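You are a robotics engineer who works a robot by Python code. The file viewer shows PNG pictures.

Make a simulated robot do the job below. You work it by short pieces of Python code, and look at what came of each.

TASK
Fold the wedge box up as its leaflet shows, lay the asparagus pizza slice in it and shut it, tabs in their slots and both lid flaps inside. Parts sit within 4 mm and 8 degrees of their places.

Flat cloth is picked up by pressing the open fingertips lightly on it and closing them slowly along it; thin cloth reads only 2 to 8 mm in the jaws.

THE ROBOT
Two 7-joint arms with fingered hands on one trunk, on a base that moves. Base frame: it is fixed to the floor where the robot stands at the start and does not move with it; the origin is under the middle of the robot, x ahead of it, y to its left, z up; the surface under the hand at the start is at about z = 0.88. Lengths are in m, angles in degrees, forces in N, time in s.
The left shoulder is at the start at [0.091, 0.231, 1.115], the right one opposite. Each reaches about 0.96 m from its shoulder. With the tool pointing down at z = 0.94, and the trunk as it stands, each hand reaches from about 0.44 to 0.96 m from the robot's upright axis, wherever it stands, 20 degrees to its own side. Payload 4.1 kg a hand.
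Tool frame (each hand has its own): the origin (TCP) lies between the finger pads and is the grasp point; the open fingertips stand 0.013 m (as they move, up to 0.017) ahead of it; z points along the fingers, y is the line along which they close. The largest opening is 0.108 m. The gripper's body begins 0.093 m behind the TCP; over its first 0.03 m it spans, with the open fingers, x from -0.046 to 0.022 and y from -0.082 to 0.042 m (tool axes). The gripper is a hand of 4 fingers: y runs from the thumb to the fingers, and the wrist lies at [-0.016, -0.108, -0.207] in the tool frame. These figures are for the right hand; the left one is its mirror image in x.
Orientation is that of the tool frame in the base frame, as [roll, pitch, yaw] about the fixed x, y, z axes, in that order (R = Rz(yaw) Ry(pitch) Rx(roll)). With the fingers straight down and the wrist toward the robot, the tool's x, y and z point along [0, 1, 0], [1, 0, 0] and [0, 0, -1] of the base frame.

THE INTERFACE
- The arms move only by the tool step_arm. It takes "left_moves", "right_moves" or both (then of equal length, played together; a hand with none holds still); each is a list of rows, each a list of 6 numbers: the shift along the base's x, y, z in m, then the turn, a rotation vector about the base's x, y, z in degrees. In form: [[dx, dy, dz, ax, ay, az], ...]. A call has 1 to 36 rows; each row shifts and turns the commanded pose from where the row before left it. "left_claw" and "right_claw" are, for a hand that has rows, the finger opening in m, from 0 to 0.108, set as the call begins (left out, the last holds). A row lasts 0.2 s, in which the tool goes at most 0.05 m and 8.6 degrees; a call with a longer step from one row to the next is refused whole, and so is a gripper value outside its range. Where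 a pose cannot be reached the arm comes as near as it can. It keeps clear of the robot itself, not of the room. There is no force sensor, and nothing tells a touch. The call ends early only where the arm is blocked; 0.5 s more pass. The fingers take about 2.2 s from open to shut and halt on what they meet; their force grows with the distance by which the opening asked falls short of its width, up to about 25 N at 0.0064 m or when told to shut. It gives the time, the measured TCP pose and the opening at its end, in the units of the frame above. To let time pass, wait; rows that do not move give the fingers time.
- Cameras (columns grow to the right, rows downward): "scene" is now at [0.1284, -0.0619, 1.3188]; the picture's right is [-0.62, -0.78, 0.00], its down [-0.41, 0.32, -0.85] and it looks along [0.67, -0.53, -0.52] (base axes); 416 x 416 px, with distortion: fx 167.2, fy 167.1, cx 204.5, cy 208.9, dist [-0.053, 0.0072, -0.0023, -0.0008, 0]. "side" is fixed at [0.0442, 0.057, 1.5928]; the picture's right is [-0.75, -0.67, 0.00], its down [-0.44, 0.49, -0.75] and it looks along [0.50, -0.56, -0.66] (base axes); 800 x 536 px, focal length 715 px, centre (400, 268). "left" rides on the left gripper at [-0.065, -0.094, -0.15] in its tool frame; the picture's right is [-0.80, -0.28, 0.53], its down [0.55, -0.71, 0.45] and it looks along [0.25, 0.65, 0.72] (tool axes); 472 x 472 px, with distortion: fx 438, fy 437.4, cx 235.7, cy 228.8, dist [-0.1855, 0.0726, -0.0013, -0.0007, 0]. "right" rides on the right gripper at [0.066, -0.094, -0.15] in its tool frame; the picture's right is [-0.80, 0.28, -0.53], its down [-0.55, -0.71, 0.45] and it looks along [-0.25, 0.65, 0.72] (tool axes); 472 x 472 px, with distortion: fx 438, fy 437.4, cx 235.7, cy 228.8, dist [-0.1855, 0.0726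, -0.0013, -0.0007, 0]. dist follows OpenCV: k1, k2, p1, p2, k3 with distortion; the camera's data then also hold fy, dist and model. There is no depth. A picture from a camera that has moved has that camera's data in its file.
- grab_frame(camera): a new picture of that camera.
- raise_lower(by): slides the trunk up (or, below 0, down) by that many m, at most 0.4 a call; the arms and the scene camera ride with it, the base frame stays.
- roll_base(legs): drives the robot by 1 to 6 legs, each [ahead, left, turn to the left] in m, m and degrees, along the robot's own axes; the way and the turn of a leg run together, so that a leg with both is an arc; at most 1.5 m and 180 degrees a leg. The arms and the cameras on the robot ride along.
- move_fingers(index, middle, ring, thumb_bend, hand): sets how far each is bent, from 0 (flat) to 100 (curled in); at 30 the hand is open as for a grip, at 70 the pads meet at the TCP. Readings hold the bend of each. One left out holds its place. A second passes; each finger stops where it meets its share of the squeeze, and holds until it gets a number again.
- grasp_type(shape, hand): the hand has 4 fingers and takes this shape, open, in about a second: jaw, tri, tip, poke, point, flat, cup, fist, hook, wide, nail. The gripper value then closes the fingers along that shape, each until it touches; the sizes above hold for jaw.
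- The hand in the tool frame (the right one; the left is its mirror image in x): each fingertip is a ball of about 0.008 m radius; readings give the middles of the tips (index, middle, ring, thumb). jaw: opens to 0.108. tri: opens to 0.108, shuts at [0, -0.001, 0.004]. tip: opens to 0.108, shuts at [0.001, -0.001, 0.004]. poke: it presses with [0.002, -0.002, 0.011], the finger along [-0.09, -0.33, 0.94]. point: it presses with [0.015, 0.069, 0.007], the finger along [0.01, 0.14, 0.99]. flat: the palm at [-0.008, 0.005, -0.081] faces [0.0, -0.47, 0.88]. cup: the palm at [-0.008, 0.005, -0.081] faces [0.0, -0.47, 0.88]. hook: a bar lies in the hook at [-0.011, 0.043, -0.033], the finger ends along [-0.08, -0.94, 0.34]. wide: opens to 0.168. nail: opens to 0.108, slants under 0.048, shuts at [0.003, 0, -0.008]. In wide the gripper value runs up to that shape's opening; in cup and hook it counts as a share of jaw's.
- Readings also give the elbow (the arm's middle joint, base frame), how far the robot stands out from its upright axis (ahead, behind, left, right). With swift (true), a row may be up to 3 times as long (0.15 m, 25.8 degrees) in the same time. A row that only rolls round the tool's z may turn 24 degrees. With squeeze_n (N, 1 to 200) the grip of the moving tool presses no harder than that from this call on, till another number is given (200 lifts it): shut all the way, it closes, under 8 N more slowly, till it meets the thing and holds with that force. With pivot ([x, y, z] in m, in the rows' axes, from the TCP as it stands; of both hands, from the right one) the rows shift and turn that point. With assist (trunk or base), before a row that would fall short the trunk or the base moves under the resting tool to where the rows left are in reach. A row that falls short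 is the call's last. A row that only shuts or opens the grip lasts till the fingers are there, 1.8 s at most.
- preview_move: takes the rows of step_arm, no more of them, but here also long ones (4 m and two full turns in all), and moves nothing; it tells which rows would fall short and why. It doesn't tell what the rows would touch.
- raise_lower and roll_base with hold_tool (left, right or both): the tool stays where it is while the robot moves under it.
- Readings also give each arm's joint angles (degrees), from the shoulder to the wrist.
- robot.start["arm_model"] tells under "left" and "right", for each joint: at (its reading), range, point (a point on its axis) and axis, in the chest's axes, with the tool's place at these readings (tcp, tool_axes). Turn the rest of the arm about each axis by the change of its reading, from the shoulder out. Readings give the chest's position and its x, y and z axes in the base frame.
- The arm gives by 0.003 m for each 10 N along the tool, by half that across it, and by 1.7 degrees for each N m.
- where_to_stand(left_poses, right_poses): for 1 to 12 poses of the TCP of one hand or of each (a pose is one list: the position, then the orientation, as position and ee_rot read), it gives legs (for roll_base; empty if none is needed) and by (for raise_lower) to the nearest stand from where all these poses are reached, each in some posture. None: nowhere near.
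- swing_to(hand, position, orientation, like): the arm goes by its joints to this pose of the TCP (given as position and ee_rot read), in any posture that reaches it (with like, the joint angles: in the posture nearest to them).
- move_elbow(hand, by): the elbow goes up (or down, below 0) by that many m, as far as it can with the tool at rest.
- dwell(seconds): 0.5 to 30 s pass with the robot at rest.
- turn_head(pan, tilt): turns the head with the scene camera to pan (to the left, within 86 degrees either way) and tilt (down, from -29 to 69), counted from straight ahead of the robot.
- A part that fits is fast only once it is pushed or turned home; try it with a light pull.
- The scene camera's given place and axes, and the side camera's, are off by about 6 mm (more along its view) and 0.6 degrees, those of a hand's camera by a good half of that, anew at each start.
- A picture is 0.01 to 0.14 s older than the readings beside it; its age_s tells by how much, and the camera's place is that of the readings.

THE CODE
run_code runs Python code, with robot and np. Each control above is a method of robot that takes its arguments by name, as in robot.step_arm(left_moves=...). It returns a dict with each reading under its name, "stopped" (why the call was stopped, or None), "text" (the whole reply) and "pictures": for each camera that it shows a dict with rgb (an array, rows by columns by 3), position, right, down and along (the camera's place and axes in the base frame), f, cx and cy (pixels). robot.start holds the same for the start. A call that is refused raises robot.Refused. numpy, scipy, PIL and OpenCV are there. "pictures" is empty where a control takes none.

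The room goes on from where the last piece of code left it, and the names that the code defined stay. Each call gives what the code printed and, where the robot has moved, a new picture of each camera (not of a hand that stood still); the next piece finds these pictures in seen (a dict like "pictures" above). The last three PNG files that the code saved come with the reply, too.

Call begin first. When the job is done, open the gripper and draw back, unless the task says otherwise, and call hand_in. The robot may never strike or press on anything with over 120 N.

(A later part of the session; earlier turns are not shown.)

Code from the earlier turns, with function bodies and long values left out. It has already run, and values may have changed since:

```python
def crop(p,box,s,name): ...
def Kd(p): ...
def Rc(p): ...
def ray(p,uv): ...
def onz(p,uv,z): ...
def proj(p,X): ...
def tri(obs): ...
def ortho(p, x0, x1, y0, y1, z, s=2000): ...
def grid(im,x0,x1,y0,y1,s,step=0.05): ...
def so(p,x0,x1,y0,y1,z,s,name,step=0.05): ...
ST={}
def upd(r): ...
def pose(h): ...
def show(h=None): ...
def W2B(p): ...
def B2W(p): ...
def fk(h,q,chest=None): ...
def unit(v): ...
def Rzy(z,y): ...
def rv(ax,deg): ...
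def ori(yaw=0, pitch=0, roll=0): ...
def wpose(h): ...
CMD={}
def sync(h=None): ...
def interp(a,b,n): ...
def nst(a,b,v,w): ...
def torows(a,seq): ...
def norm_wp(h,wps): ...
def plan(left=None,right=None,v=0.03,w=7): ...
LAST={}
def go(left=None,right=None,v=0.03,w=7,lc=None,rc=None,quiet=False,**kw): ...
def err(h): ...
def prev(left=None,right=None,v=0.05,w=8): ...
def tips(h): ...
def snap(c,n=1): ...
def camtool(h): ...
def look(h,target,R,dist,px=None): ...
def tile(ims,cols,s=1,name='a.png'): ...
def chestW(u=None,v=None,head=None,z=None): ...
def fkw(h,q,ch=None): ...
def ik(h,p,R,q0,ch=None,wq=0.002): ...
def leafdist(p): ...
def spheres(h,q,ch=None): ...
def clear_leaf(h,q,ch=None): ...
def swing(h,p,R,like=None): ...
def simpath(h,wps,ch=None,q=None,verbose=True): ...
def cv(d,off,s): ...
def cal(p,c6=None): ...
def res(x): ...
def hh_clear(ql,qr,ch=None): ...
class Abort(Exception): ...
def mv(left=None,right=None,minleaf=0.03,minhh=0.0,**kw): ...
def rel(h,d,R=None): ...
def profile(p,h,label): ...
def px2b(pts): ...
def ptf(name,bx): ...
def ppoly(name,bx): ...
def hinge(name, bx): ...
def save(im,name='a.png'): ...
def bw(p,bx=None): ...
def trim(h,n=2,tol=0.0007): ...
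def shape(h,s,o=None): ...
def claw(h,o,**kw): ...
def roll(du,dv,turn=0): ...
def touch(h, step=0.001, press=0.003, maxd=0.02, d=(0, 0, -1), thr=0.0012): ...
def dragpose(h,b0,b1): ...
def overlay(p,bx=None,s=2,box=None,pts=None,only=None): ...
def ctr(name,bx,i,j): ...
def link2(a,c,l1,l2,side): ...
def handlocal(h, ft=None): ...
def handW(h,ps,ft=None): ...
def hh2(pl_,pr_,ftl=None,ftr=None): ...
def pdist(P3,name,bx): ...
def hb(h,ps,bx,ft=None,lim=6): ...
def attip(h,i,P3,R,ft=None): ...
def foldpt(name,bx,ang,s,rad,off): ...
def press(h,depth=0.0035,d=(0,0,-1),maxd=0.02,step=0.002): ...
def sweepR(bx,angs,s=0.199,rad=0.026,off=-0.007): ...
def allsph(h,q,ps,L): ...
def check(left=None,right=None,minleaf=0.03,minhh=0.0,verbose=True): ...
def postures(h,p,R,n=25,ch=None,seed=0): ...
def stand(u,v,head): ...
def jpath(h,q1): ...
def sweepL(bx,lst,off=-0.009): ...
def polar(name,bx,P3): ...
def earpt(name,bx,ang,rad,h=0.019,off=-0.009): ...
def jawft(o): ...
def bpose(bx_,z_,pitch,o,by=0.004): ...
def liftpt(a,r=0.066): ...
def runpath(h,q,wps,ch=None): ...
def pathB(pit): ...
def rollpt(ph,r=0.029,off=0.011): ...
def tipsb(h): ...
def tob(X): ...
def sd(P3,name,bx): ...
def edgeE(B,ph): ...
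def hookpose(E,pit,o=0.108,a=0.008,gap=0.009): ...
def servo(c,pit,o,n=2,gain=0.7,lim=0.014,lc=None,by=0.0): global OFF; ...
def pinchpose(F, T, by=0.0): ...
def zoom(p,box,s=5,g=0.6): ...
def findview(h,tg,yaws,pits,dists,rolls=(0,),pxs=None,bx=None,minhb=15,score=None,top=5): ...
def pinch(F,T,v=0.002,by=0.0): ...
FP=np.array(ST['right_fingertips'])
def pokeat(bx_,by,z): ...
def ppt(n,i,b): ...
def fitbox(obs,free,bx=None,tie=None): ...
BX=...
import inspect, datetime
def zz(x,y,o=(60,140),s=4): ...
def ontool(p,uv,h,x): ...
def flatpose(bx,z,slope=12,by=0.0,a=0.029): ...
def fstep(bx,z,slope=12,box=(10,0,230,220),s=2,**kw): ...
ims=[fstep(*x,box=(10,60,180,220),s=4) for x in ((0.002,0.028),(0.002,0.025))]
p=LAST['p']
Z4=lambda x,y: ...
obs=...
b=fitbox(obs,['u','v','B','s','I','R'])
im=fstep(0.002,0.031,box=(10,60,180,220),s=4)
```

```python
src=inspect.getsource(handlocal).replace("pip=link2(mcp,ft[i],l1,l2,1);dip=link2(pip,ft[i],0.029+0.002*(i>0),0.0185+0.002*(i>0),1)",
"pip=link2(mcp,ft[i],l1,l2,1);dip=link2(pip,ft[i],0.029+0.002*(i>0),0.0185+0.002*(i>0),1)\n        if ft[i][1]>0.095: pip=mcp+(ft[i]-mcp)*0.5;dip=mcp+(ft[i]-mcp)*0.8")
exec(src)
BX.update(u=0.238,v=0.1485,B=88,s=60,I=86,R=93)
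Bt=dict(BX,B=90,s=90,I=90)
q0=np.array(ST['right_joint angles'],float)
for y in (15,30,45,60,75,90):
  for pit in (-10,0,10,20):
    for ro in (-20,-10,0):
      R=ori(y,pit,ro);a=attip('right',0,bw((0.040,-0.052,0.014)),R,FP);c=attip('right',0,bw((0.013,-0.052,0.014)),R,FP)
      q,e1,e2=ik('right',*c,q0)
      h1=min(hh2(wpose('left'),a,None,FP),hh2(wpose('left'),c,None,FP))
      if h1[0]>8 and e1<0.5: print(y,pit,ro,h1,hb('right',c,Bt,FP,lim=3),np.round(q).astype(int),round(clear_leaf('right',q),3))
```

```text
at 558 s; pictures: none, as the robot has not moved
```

```python
for by in (-0.052,-0.058):
 for y in (15,45,75,100):
  for pit in (0,20):
    for ro in (-20,0,20):
      R=ori(y,pit,ro);a=attip('right',0,bw((0.040,by,0.014)),R,FP);c=attip('right',0,bw((0.013,by,0.014)),R,FP)
      q,e1,e2=ik('right',*c,q0)
      h1=min(hh2(wpose('left'),a,None,FP),hh2(wpose('left'),c,None,FP))
      print(by,y,pit,ro,h1,hb('right',c,Bt,FP,lim=1),np.round(q).astype(int),round(e1,1))
```

```text
-0.052 15 0 -20 (-5, 'f0d', 'f0p') {'I': {'f0tip': 0}} [ 77  46 -85  96  42 -78  70] 0.1
-0.052 15 0 0 (6, 'f0d', 'f0m') {'I': {'f0tip': 0}} [ 65  50 -68  98  45 -67  67] 0.0
-0.052 15 0 20 (15, 'f0d', 'f0m') {'R': {'f1p': 0, 'f1m': 0, 'f1d': 1}, 'B': {'tm': -1, 'td': 0}, 'I': {'f0tip': 0}} [ 53  52 -53  98  52 -56  62] 0.0
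-0.052 15 20 -20 (-11, 'ring', 'cam') {'I': {'f0tip': 0}} [ 111   39 -147  103  164   44  -22] 20.5
-0.052 15 20 0 (9, 'f0m', 'f0m') {'I': {'f0tip': 0}} [ 112   39 -147  101  164   36   -8] 9.9
-0.052 15 20 20 (16, 'f0m', 'f0m') {'R': {'f1m': -2, 'f1d': -1}, 'I': {'f1m': -1, 'f1d': 0, 'f0tip': 0}} [ 112   39 -147  102  164   37    3] 0.2
-0.052 45 0 -20 (-9, 'f0m', 'f0p') {'I': {'f0tip': 0}} [ 63  50 -68 100  40 -64  34] 0.0
-0.052 45 0 0 (-1, 'f0m', 'f0m') {'B': {'tm': -1, 'td': 0}, 'I': {'f0tip': 0}} [ 67  54 -70  95  66 -49  29] 0.0
-0.052 45 0 20 (7, 'f0d', 'f0m') {'R': {'f2p': -2, 'f2m': -1}, 'eR': {'tm': 0}, 'B': {'tm': -1, 'td': 0}, 'I': {'tm': -3, 'td': -2, 'f0tip': 0}} [  91   54 -106   80  135  -27   -7] 0.0
-0.052 45 20 -20 (0, 'f0m', 'f0m') {'I': {'f0m': -3, 'f0tip': 0, 'f0d': 0}} [ 114   38 -147  103  164   39  -35] 4.7
-0.052 45 20 0 (7, 'f0m', 'f0m') {'B': {'tm': -1, 'td': 0}, 'I': {'f0tip': 0}} [ 40  46 -38 102  43 -47  22] 0.0
-0.052 45 20 20 (12, 'f0m', 'f0m') {'R': {'tm': -3, 'f1m': -3, 'td': -2}, 'eR': {'tm': -6, 'td': -5}, 'B': {'tm': -9, 'td': -8}, 'I': {'tm': -3, 'td': -3, 'f0tip': 0}} [ 81  61 -95  87 147 -11 -32] 0.0
-0.052 75 0 -20 (-10, 'f0m', 'f1p') {'eR': {'f0m': -2, 'f0d': -1, 'tm': 0}, 'B': {'tm': -3, 'f0m': -3, 'td': -2}, 'I': {'f0m': -8, 'f0d': -3, 'f0tip': 0}} [ 66  56 -71  99  64 -44  -4] 0.0
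-0.052 75 0 0 (-8, 'f0d', 'f1p') {'B': {'tm': -1, 'td': 0}, 'I': {'tm': -2, 'td': -1, 'f0m': 0}} [ 85  53 -92  81 118 -39 -30] 0.0
-0.052 75 0 20 (-9, 'f0tip', 'f1p') {'R': {'tm': 0}, 'I': {'f0tip': 0}} [ 79  43 -77  52 133 -66 -42] 0.0
-0.052 75 20 -20 (4, 'f0m', 'f1p') {'eR': {'f0m': -2, 'tm': -2, 'f0d': -1}, 'B': {'tm': -4, 'f0m': -4, 'td': -3}, 'I': {'f0m': -7, 'f0d': -4, 'f0tip': 0}} [ 46  54 -49 101  60 -33 -11] 0.0
-0.052 75 20 0 (6, 'f0d', 'f1p') {'R': {'tm': -6, 'td': -5}, 'eR': {'tm': -8, 'td': -7}, 'B': {'tm': -6, 'td': -5}, 'I': {'tm': -8, 'td': -7, 'f0m': -1}} [ 72  59 -77  83 131 -30 -50] 0.0
-0.052 75 20 20 (4, 'f0tip', 'f1p') {'R': {'tm': -8, 'td': -7, 'f2m': -1}, 'I': {'tm': -1, 'f0tip': 0, 'td': 0}} [ 70  47 -65  55 142 -61 -57] 0.0
-0.052 100 0 -20 (-11, 'f0m', 'f1p') {'R': {'tm': 0, 'td': 1}, 'eR': {'f0m': -7, 'f0d': -6, 'tm': -2}, 'B': {'f0m': -9, 'f0d': -4, 'tm': -3}, 'I': {'f0m': -8, 'f0d': -7, 'tm': -5}} [ 80  57 -85  89 111 -36 -56] 0.0
-0.052 100 0 0 (-12, 'f0m', 'f1p') {'eR': {'f0m': -3, 'f0d': -2}, 'B': {'f0m': -2, 'f0d': 1}, 'I': {'f0m': -7, 'f0d': -5, 'f0tip': 0}} [ 80  46 -78  62 127 -63 -64] 0.0
-0.052 100 0 20 (-12, 'f0d', 'f1p') {'R': {'tm': 1}, 'I': {'f0m': -1, 'f0d': 0, 'f0tip': 0}} [ 78  23 -34  21  92 -98 -68] 6.9
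-0.052 100 20 -20 (4, 'f0m', 'f1p') {'R': {'tm': -10, 'td': -9}, 'eR': {'f0m': -6, 'tm': -6, 'f0d': -5}, 'B': {'f0m': -6, 'td': -4, 'tm': -4}, 'I': {'f0m': -9, 'f0d': -8, 'tm': -6}} [ 65  58 -65  82 131 -39 -79] 0.0
-0.052 100 20 0 (1, 'f0m', 'f1p') {'R': {'tm': -8, 'td': -7}, 'eR': {'f0m': -1, 'f0d': 0}, 'B': {'f0m': 1}, 'I': {'f0m': -4, 'f0d': -3, 'f0tip': 0}} [ 71  46 -63  54 138 -68 -78] 0.0
-0.052 100 20 20 (-4, 'f0d', 'f1p') {'R': {'tm': -7, 'td': -6, 'f2m': -2}, 'I': {'f0tip': 0, 'f0m': 0, 'f0d': 0}} [  72   25  -14   21   91 -101  -75] 11.4
-0.058 15 0 -20 (0, 'f0d', 'f0p') {'I': {'f0tip': 0}} [ 75  46 -84  97  42 -78  69] 0.1
-0.058 15 0 0 (12, 'f0d', 'f0m') {'I': {'f0tip': 0}} [ 63  51 -66  99  44 -68  66] 0.0
-0.058 15 0 20 (21, 'f0d', 'f0m') {'R': {'f1m': -1, 'f1p': -1, 'f1d': 0}, 'B': {'tm': -1, 'td': 0}, 'I': {'f0tip': 0}} [ 54  53 -55  98  53 -54  63] 0.0
-0.058 15 20 -20 (-12, 'ring', 'cam') {'I': {'f0tip': 0}} [ 111   40 -147  104  164   44  -22] 20.4
-0.058 15 20 0 (15, 'f0m', 'f0m') {'I': {'f0tip': 0}} [ 112   40 -147  102  164   37   -9] 9.8
-0.058 15 20 20 (22, 'f0m', 'f0m') {'R': {'f1m': -3, 'f1d': -2}, 'I': {'f1m': -1, 'f0tip': 0, 'f1d': 0}} [ 112   40 -147  102  164   37    3] 0.0
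-0.058 45 0 -20 (-4, 'f0m', 'f0p') {'I': {'f0tip': 0}} [ 62  50 -67 101  40 -64  34] 0.0
-0.058 45 0 0 (5, 'f0m', 'f0m') {'B': {'tm': -1, 'td': 0}, 'I': {'f0tip': 0}} [ 67  55 -70  95  66 -49  29] 0.0
-0.058 45 0 20 (13, 'f0d', 'f0m') {'R': {'f2p': -1, 'f1m': -1, 'f2m': -1}, 'eR': {'tm': 0}, 'B': {'tm': -1, 'td': 0}, 'I': {'tm': -3, 'td': -2, 'f0tip': 0}} [  91   54 -105   80  134  -27   -7] 0.0
-0.058 45 20 -20 (6, 'f0m', 'f0m') {'I': {'f0m': -3, 'f0tip': 0, 'f0d': 0}} [ 114   38 -147  104  164   39  -36] 4.6
-0.058 45 20 0 (13, 'f0m', 'f0m') {'B': {'tm': -1, 'td': 0}, 'I': {'f0tip': 0}} [ 39  46 -37 102  44 -47  21] 0.0
-0.058 45 20 20 (18, 'f0m', 'f0m') {'R': {'tm': -6, 'td': -5, 'f1m': -2}, 'eR': {'tm': -7, 'td': -6}, 'B': {'tm': -9, 'td': -8}, 'I': {'tm': -2, 'td': -2, 'f0tip': 0}} [ 81  62 -95  88 147 -11 -32] 0.0
-0.058 75 0 -20 (-8, 'f0m', 'f1p') {'eR': {'f0m': -2, 'f0d': -1, 'tm': 0}, 'B': {'tm': -3, 'f0m': -3, 'td': -2}, 'I': {'f0m': -8, 'f0d': -3, 'f0tip': 0}} [ 66  57 -71  99  64 -43  -4] 0.0
-0.058 75 0 0 (-5, 'f0d', 'f1p') {'R': {'tm': 0}, 'eR': {'tm': 1}, 'B': {'tm': -1, 'td': 0}, 'I': {'tm': -2, 'td': -1, 'f0m': 0}} [ 85  54 -92  81 118 -39 -30] 0.0
-0.058 75 0 20 (-5, 'f0tip', 'f1p') {'R': {'tm': -2, 'td': -1, 'f2m': 1}, 'I': {'f0tip': 0}} [ 79  43 -78  52 133 -66 -42] 0.0
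-0.058 75 20 -20 (9, 'f0m', 'f1p') {'R': {'tm': -2, 'td': -1}, 'eR': {'f0m': -3, 'f0d': -2, 'tm': -2}, 'B': {'tm': -4, 'f0m': -4, 'td': -3}, 'I': {'f0m': -7, 'f0d': -4, 'f0tip': 0}} [ 46  55 -49 102  60 -32 -11] 0.0
-0.058 75 20 0 (11, 'f0d', 'f1p') {'R': {'tm': -8, 'td': -7}, 'eR': {'tm': -8, 'td': -7}, 'B': {'tm': -6, 'td': -5}, 'I': {'tm': -4, 'td': -3, 'f0m': -1}} [ 72  60 -77  83 132 -30 -51] 0.0
-0.058 75 20 20 (8, 'f0tip', 'f1p') {'R': {'tm': -3, 'f1m': -3, 'td': -2}, 'I': {'f0tip': 0}} [ 69  48 -65  55 142 -62 -57] 0.0
-0.058 100 0 -20 (-8, 'f0m', 'f1p') {'R': {'tm': -4, 'td': -3}, 'eR': {'f0m': -8, 'f0d': -7, 'tm': -3}, 'B': {'f0m': -9, 'f0d': -4, 'tm': -3}, 'I': {'f0m': -8, 'f0d': -7, 'tm': -5}} [ 80  58 -85  89 111 -36 -57] 0.0
-0.058 100 0 0 (-11, 'f0m', 'f1p') {'R': {'tm': -1, 'td': 0}, 'eR': {'f0m': -3, 'f0d': -2}, 'B': {'f0m': -2, 'f0d': 1}, 'I': {'f0m': -7, 'f0d': -5, 'f0tip': 0}} [ 80  46 -78  63 127 -64 -64] 0.0
-0.058 100 0 20 (-14, 'f0d', 'f1p') {'R': {'tm': -2, 'td': -1}, 'eR': {'f0m': 1}, 'I': {'f0m': -1, 'f0d': 0, 'f0tip': 0}} [ 78  23 -34  21  92 -99 -68] 6.5
-0.058 100 20 -20 (8, 'f0m', 'f1p') {'R': {'tm': -5, 'td': -4}, 'eR': {'f0m': -6, 'f0d': -5, 'tm': -4}, 'B': {'f0m': -6, 'td': -4, 'tm': -3}, 'I': {'f0m': -9, 'f0d': -8, 'td': -2}} [ 64  58 -65  82 131 -39 -79] 0.0
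-0.058 100 20 0 (5, 'f0m', 'f1p') {'R': {'tm': -2, 'td': -1}, 'eR': {'f0m': -2, 'f0d': -1}, 'B': {'f0m': 1}, 'I': {'f0m': -4, 'f0d': -3, 'f0tip': 0}} [ 70  46 -63  55 138 -68 -79] 0.0
-0.058 100 20 20 (0, 'f0d', 'f1p') {'R': {'f2m': -4, 'f2d': -3, 'tm': -2}, 'I': {'f0tip': 0, 'f0m': 0, 'f0d': 0}} [  72   25  -14   21   91 -101  -75] 11.1
at 558 s; pictures: none, as the robot has not moved
```

```python
Rr=ori(15,0,3)
for bx_,z in ((0.040,0.016),(0.026,0.015),(0.013,0.015)):
    ps=pokeat(bx_,-0.056,z);print(hb('right',ps,dict(Bt,R=93),FP,lim=6),hh2(wpose('left'),ps,None,FP))
mv(right=rel('right',[0,-0.02,0.06]),minhh=0.005)
shape('right','poke');upd(robot.dwell(seconds=0.6))
print(ST['right_fingertips'])
A1=pokeat(0.05,-0.085,0.12);A2=pokeat(0.040,-0.056,0.07)
mv(right=[A1,A2],minhh=0.003);trim('right')
print(tipsb('right')[0]);pr=snap('right',2);pl=snap('left',2)
tile([overlay(pr,BX,1.4,only=['base','B','I','R']),overlay(pl,None,1.4)],2,1,'c.png')
```

```text
{} (17, 'f0tip', 'f0m')
{'eR': {'tm': 3, 'td': 4}, 'B': {'tm': 1, 'td': 2}, 'I': {'tm': -1, 'td': 0}} (12, 'f0tip', 'f0m')
{'eR': {'f0tip': 2}, 'B': {'tm': 2, 'td': 3, 'f0tip': 5}, 'I': {'f0tip': 0, 'f0d': 4, 'tm': 5}} (12, 'f0d', 'f0m')
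right at [0.3233 0.0317 0.9796] err mm [-0.3 -0.9 -1.3] deg [0.1 0.1 0. ] bend [31.0, 30.0, 30.0, 31.0] elb [-0.02 -0.23  1.22] q [ 84  56 -79  69 120 -53 -60]
[[0.0025, -0.0004, 0.0038], [-0.0101, -0.0043, -0.0508], [-0.027, -0.0076, -0.0585], [0.0066, -0.0035, -0.0444]]
right at [0.273  0.0882 0.952 ] err mm [-0.3  0.4 -0.4] deg [0.2 0.1 0.2] bend [71.0, 93.0, 95.0, 100.0] elb [-0.03 -0.22  1.29] q [  99   56 -113   97   62  -39   82]
[ 0.0391 -0.0539  0.0701]
at 566 s; pictures: scene, right, left, side, c.png
```

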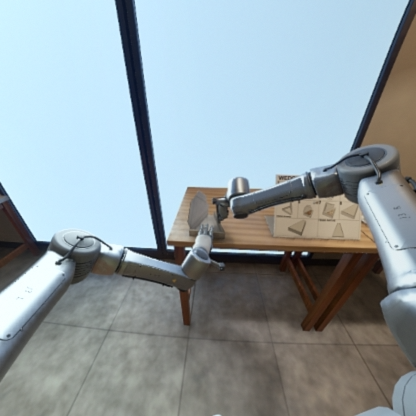

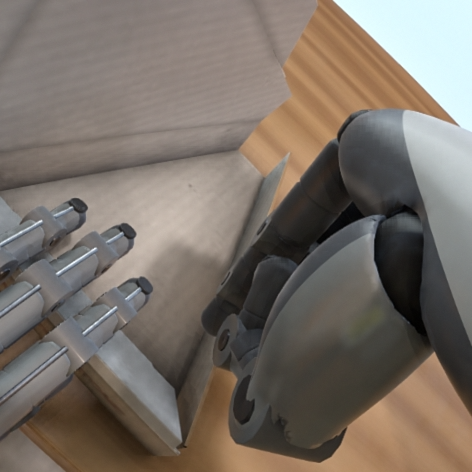

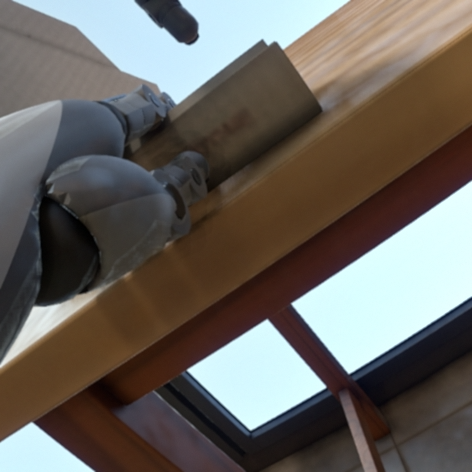

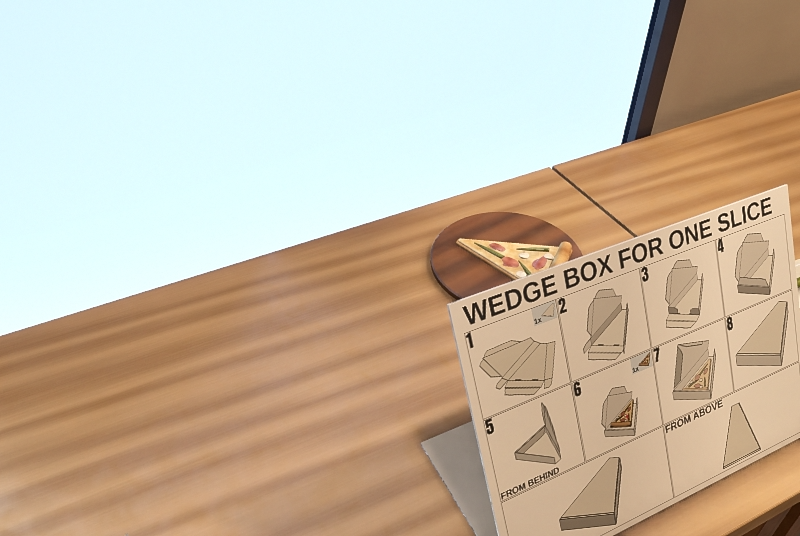

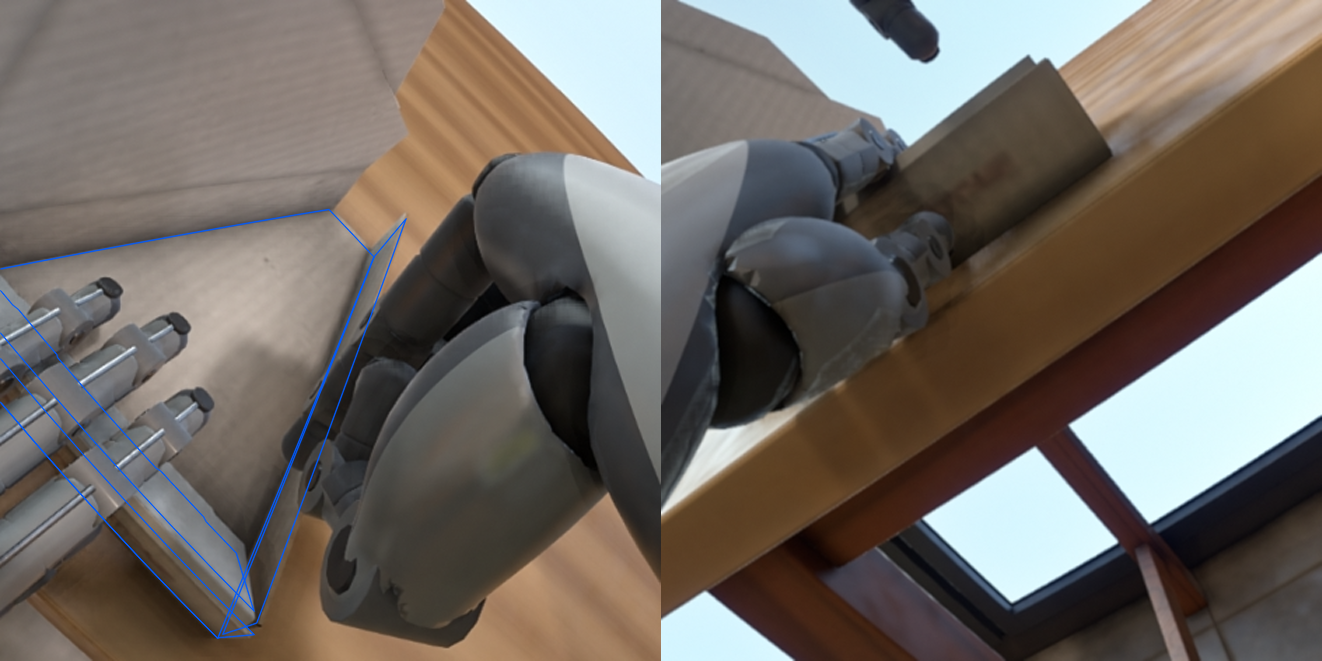

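```python
print(tob(cal(pl)['position']));err('left');print(tipsb('left'))
pl=snap('left',4)
tile([zoom(pl,(200,20,340,130),5,0.6),overlay(pl,BX,5,(200,20,340,130),only=['base','B','s','I'])],2,1,'c.png')
```

```text
[-0.201  -0.0734  0.0424]
left at [0.1972 0.1419 0.8424] err mm [ 1.3 -0.2  5. ] deg [ 0.2 -1.1  0.1] bend [1.0, 0.0, 0.0, 71.0] elb [-0.13  0.45  1.11] q [  80   21 -106   88    0  -62  118]
[[ 0.0356 -0.0227  0.0376]
 [ 0.0476  0.003   0.0391]
 [ 0.0375  0.0259  0.0402]
 [-0.0094 -0.0229  0.0159]]
at 566 s; pictures: c.png
```

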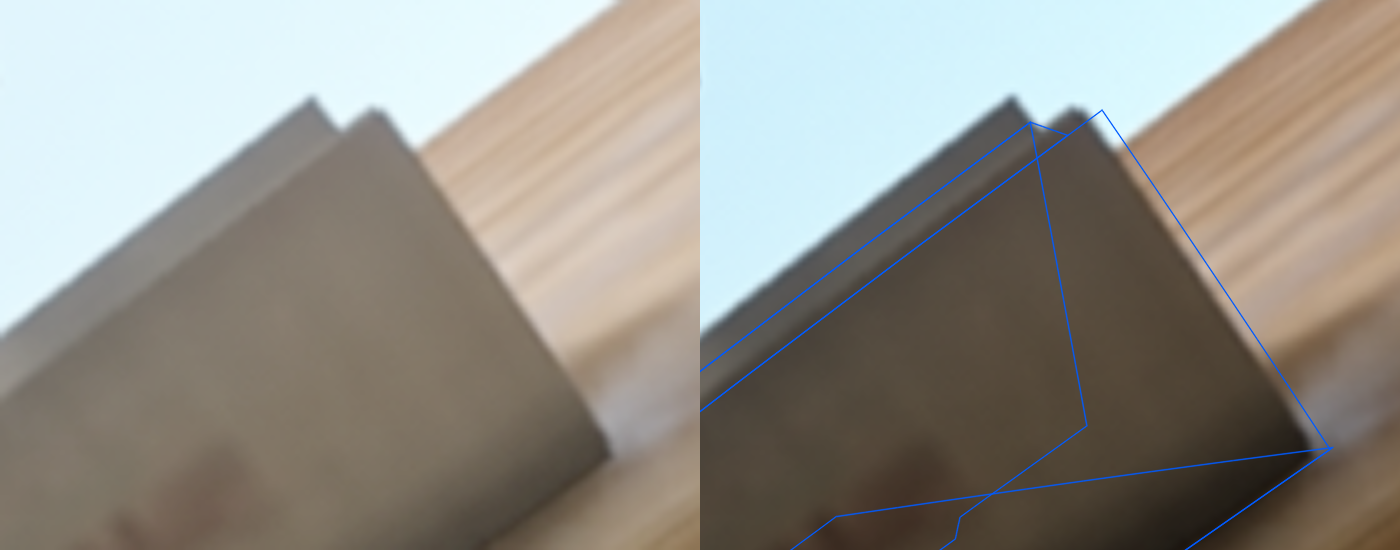

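```python
def tstep(bx_,z,by=-0.055):
    go(right=pokeat(bx_,by,z),v=0.003,w=2,quiet=True);upd(robot.dwell(seconds=0.5))
    print('cmd',bx_,z,'tip',tipsb('right')[0].round(4),'lag',((wpose('right')[0]-CMD['right'][0])*1000).round(1),'L lag',((wpose('left')[0]-CMD['left'][0])*1000).round(1),'thumb',tipsb('left')[3].round(4))
    LAST['pl']=snap('left',2);LAST['pr']=snap('right',2);return zoom(LAST['pl'],(200,20,340,130),3,0.6),zoom(LAST['pr'],(0,260,260,472),1.6,0.6)
go(right=pokeat(0.040,-0.055,0.03),v=0.01,quiet=True)
o=[tstep(*x) for x in ((0.037,0.016),(0.027,0.015),(0.020,0.015))]
tile([x[0] for x in o]+[x[1] for x in o],3,1,'c.png')
```

```text
cmd 0.037 0.016 tip [ 0.0353 -0.0526  0.0166] lag [-1.   0.8  0.1] L lag [-0.9  1.1  4.1] thumb [-0.0119 -0.0225  0.0145]
cmd 0.027 0.015 tip [ 0.0257 -0.054   0.0167] lag [-0.7 -0.8  1.2] L lag [ 0.3 -0.2  7.4] thumb [-0.0108 -0.0235  0.0173]
cmd 0.02 0.015 tip [ 0.0184 -0.054   0.0181] lag [1.3 0.4 2.6] L lag [0.2 0.1 6. ] thumb [-0.0104 -0.0237  0.0162]
at 573 s; pictures: scene, right, side, c.png
```

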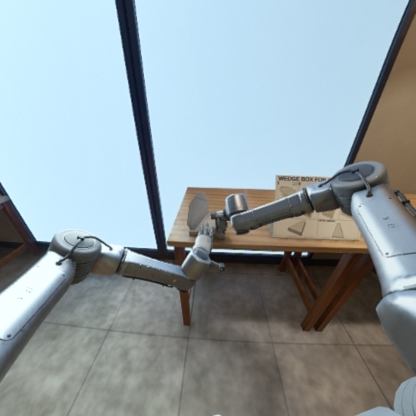

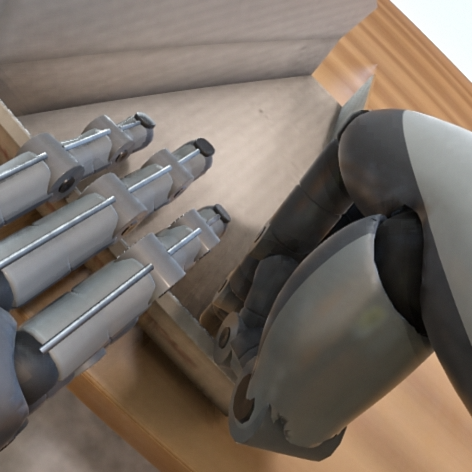

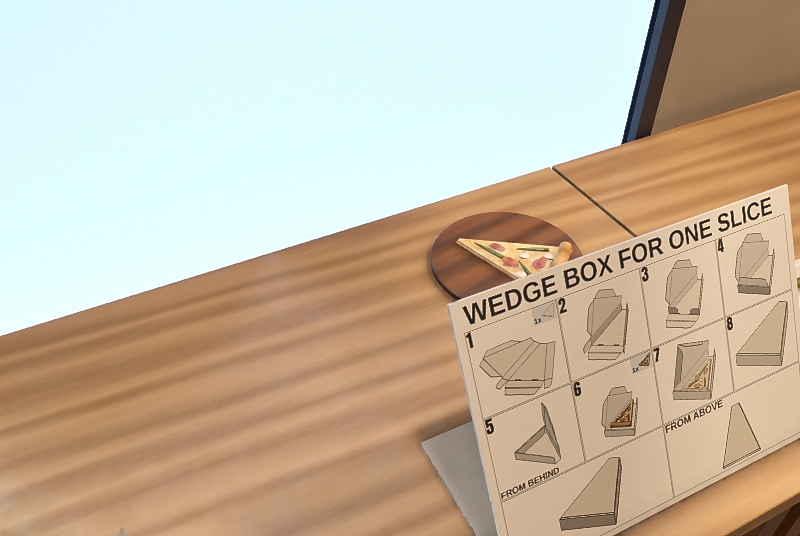

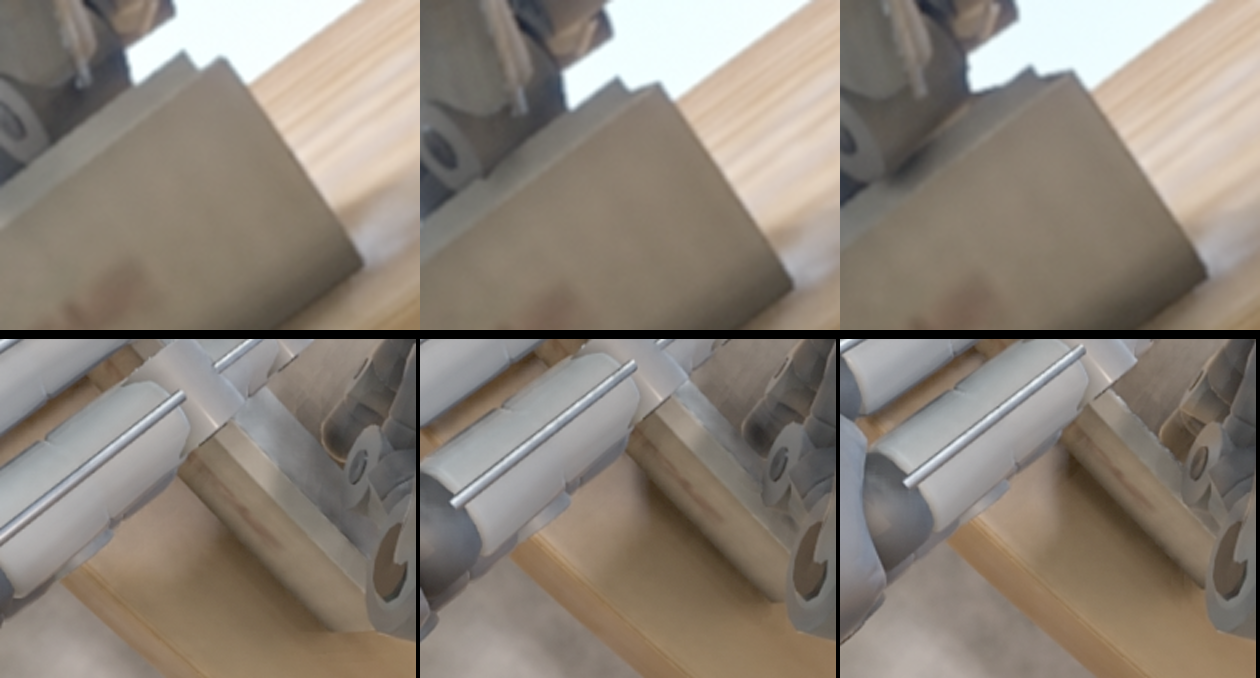

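```python
o=[tstep(*x) for x in ((0.016,0.016),(0.013,0.016))]
fstep(0.002,0.027)
o.append(tstep(0.013,0.016))
tile([x[0] for x in o]+[x[1] for x in o],3,1,'c.png')
```

```text
cmd 0.016 0.016 tip [ 0.0122 -0.0539  0.0192] lag [0.3 1.  2.7] L lag [-0.9 -0.4  4.4] thumb [-0.0115 -0.0248  0.015 ]
cmd 0.013 0.016 tip [ 0.0136 -0.0538  0.0173] lag [0.3 0.6 2.2] L lag [1.3 0.7 4. ] thumb [-0.0093 -0.0227  0.0141]
cmd 0.002 0.027 contact [0.0009 0.0015 0.033 ] rot [ 0.1 -1.2  0.2] bend [0.0, 0.0, 0.0, 70.0] tips [[0.0337, 0.0344], [0.0454, 0.0363], [0.0352, 0.0349], [-0.0112, 0.0144]]
cmd 0.013 0.016 tip [ 0.0077 -0.0555  0.0193] lag [0.2 0.  1.7] L lag [0.7 0.3 7.8] thumb [-0.0121 -0.0254  0.0134]
at 579 s; pictures: scene, right, left, side, c.png
```

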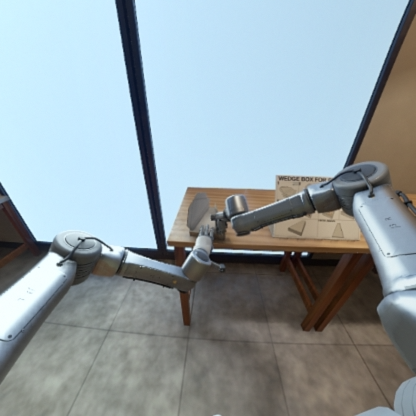

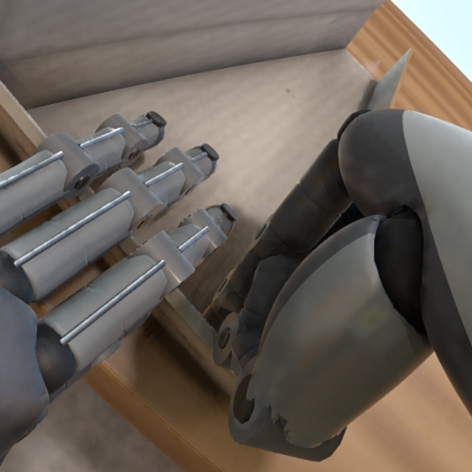

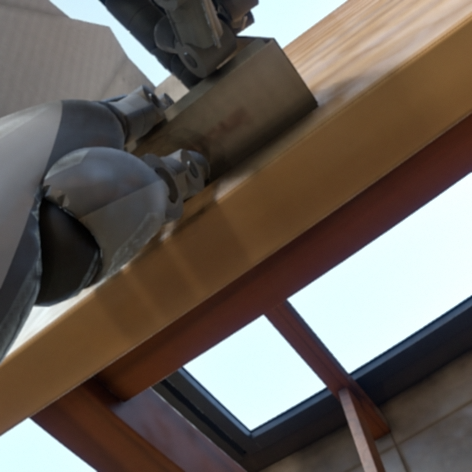

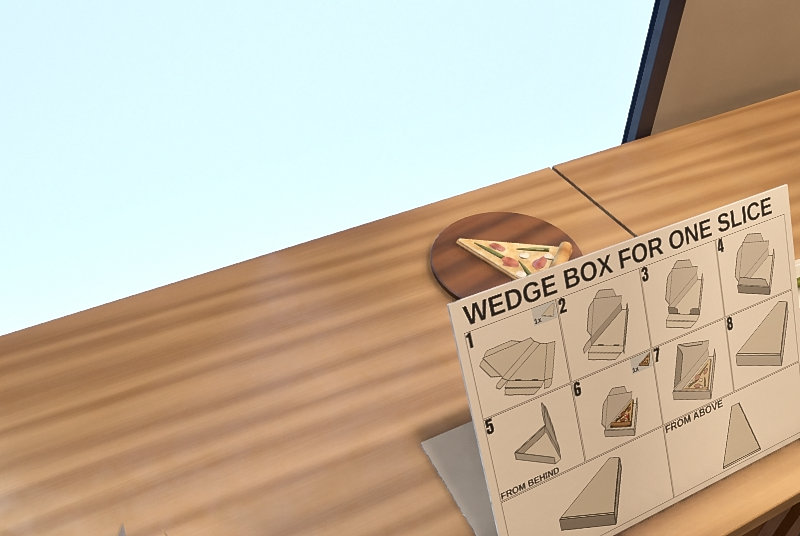

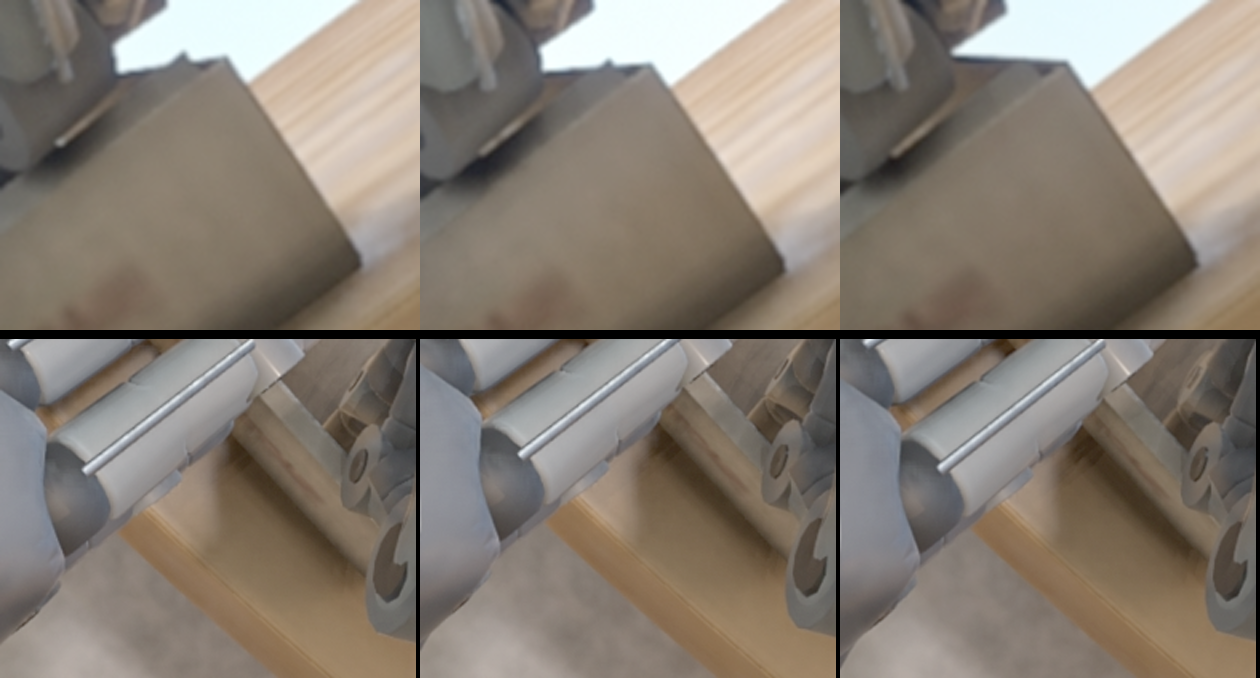

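```python
go(left=flatpose(0.005,0.027),right=pokeat(0.021,-0.055,0.018),v=0.002,w=2,quiet=True)
o=[tstep(0.021,0.018)]
o.append(tstep(0.032,0.020))
fstep(0.005,0.027)
tile([x[0] for x in o]+[x[1] for x in o],2,1,'c.png')
```

```text
cmd 0.021 0.018 tip [ 0.0108 -0.056   0.024 ] lag [-1.5  0.1  1.9] L lag [-0.1  1.1  7.8] thumb [-0.0094 -0.0242  0.0147]
cmd 0.032 0.02 tip [ 0.0223 -0.0551  0.0233] lag [-1.9 -0.1  1.1] L lag [-0.1  0.6  7.1] thumb [-0.0092 -0.026   0.0151]
cmd 0.005 0.027 contact [ 0.0027 -0.001   0.0346] rot [ 0.4 -1.2 -0.1] bend [0.0, 0.0, 0.0, 70.0] tips [[0.0363, 0.0366], [0.0479, 0.0369], [0.0367, 0.0367], [-0.0096, 0.0137]]
at 585 s; pictures: scene, right, left, side, c.png
```

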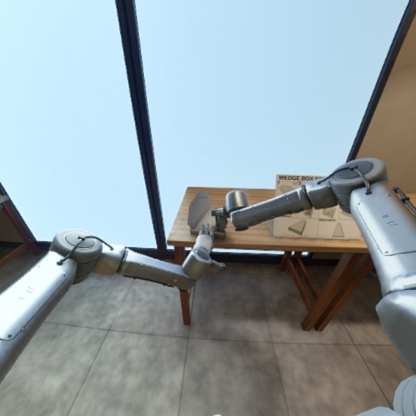

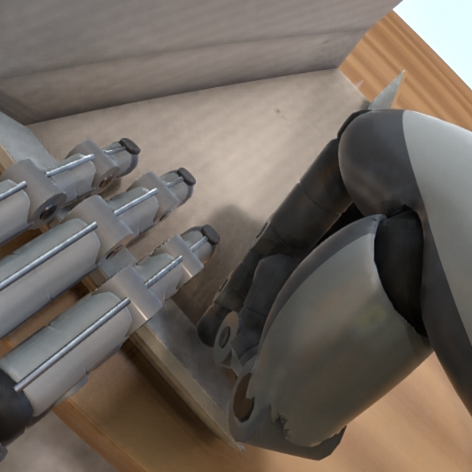

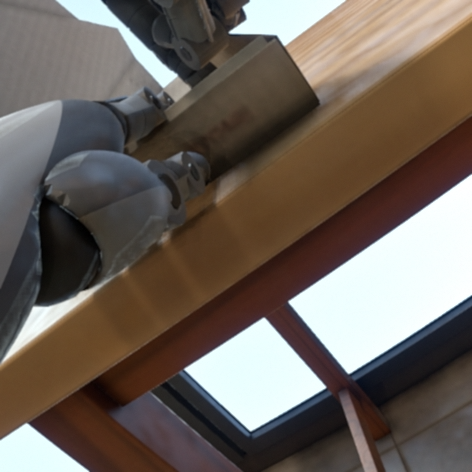

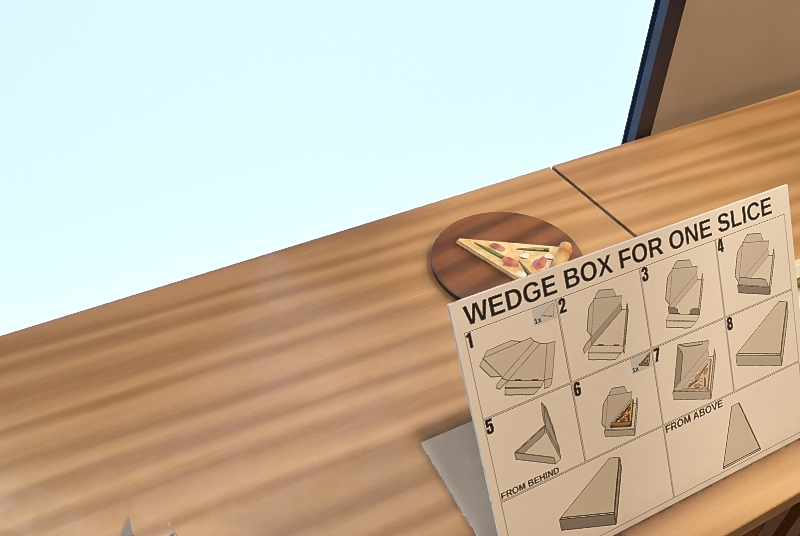

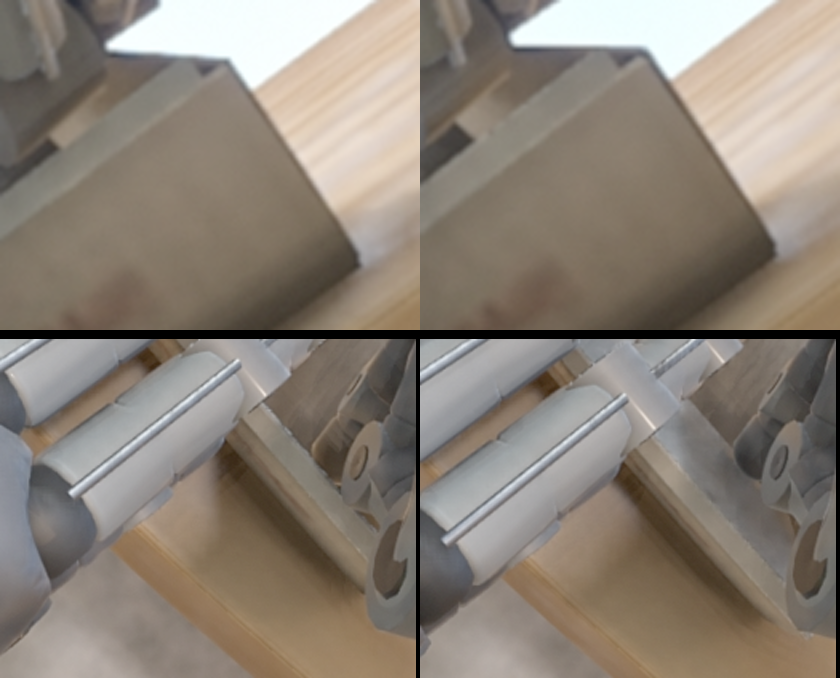

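```python
go(right=[pokeat(0.040,-0.055,0.03),pokeat(0.042,-0.058,0.09)],v=0.008,quiet=True)
ims=[]
for x in ((0.004,0.031),(0.002,0.035),(0.0,0.039),(-0.002,0.043),(-0.005,0.048),(-0.008,0.055)):
    fstep(*x);ims.append(zoom(snap('left',1),(160,0,360,160),2,0.6))
tile(ims,3,1,'c.png')
pr=snap('right',2);save(overlay(pr,BX,2,only=['base','B','I','R']),'d.png')
```

```text
cmd 0.004 0.031 contact [0.0035 0.     0.0335] rot [ 0.2 -0.6  0.1] bend [0.0, 0.0, 1.0, 70.0] tips [[0.037, 0.0328], [0.0486, 0.0356], [0.0373, 0.0349], [-0.0089, 0.013]]
cmd 0.002 0.035 contact [0.0018 0.0008 0.0365] rot [ 0.3 -0.4  0.1] bend [0.0, 0.0, 0.0, 70.0] tips [[0.0353, 0.0372], [0.047, 0.0383], [0.0356, 0.0378], [-0.0106, 0.0159]]
cmd 0.0 0.039 contact [ 0.0002 -0.0019  0.04  ] rot [ 0.1 -0.4  0.1] bend [1.0, 0.0, 0.0, 70.0] tips [[0.0324, 0.0398], [0.0454, 0.0418], [0.0345, 0.0415], [-0.0122, 0.0195]]
cmd -0.002 0.043 contact [-0.0025 -0.0006  0.0427] rot [ 0.4 -0.4  0.3] bend [0.0, 0.0, 0.0, 70.0] tips [[0.0314, 0.0449], [0.0426, 0.0446], [0.0308, 0.0454], [-0.0149, 0.0221]]
cmd -0.005 0.048 contact [-0.0047  0.0001  0.0465] rot [ 0.3 -0.1  0.2] bend [0.0, 0.0, 0.0, 70.0] tips [[0.0282, 0.0459], [0.0404, 0.0481], [0.0298, 0.0479], [-0.0173, 0.026]]
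cmd -0.008 0.055 contact [-0.0068  0.0002  0.056 ] rot [ 0.3 -0.1  0.2] bend [0.0, 0.0, 0.0, 70.0] tips [[0.0262, 0.0554], [0.0384, 0.0576], [0.0277, 0.0574], [-0.0193, 0.0355]]
at 599 s; pictures: scene, right, left, side, c.png, d.png
```

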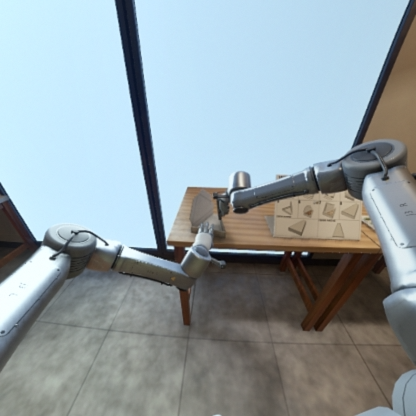

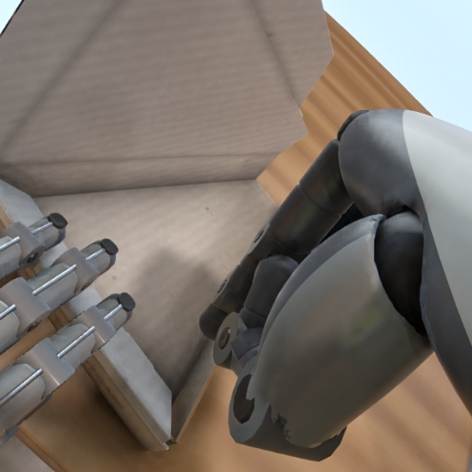

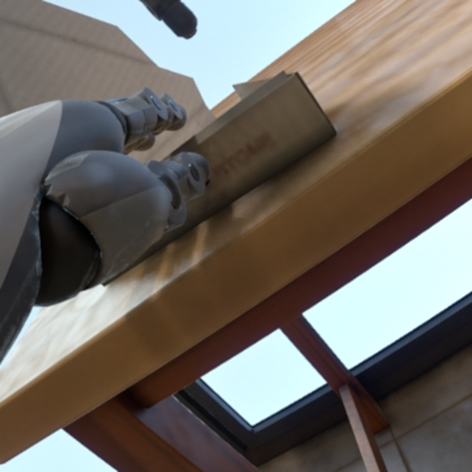

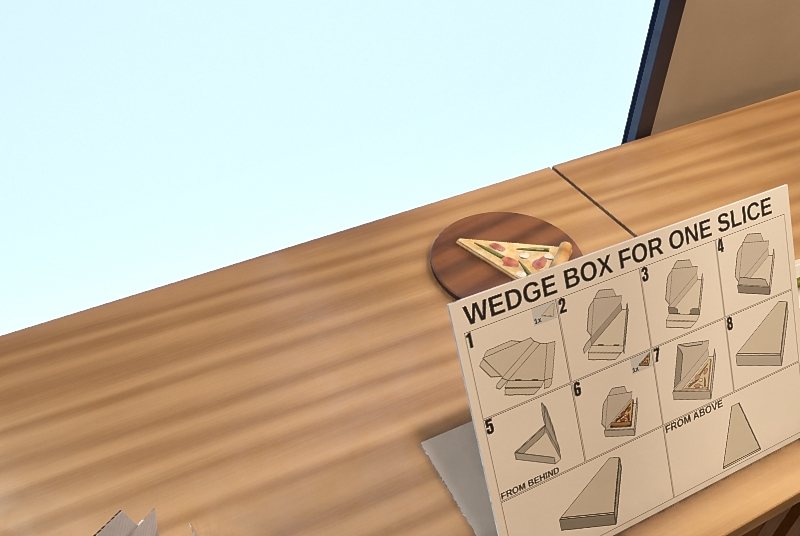

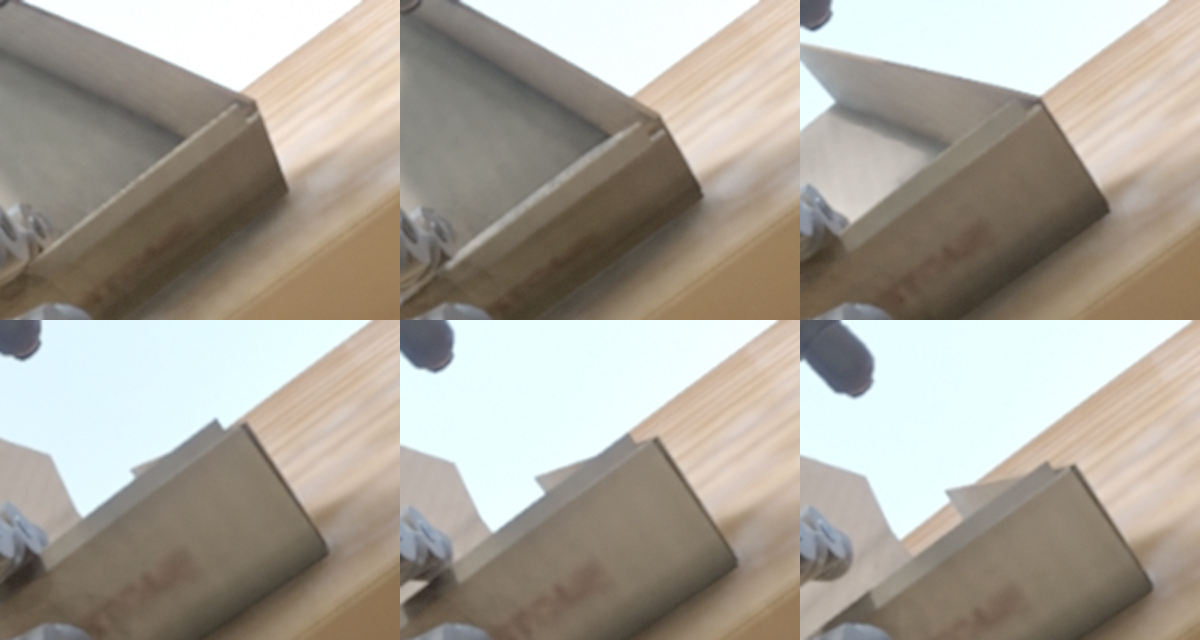

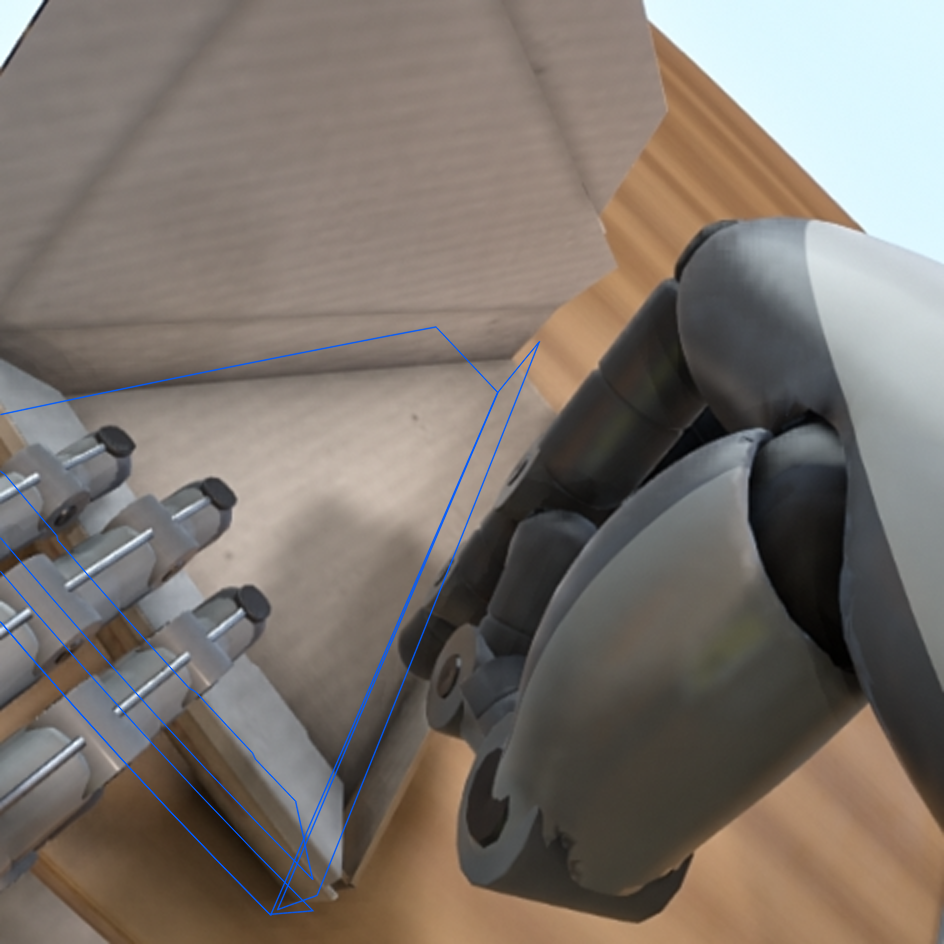

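```python
pl=snap('left',4);pr=snap('right',4)
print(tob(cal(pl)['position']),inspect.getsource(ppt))
save(zoom(pl,(210,50,360,160),6,0.6),'c.png');save(zoom(pr,(60,300,220,472),5,0.6),'d.png')
```

```text
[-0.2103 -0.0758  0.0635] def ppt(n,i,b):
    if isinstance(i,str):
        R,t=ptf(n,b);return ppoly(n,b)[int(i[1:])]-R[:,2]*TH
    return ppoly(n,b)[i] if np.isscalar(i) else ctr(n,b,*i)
at 599 s; pictures: c.png, d.png
```

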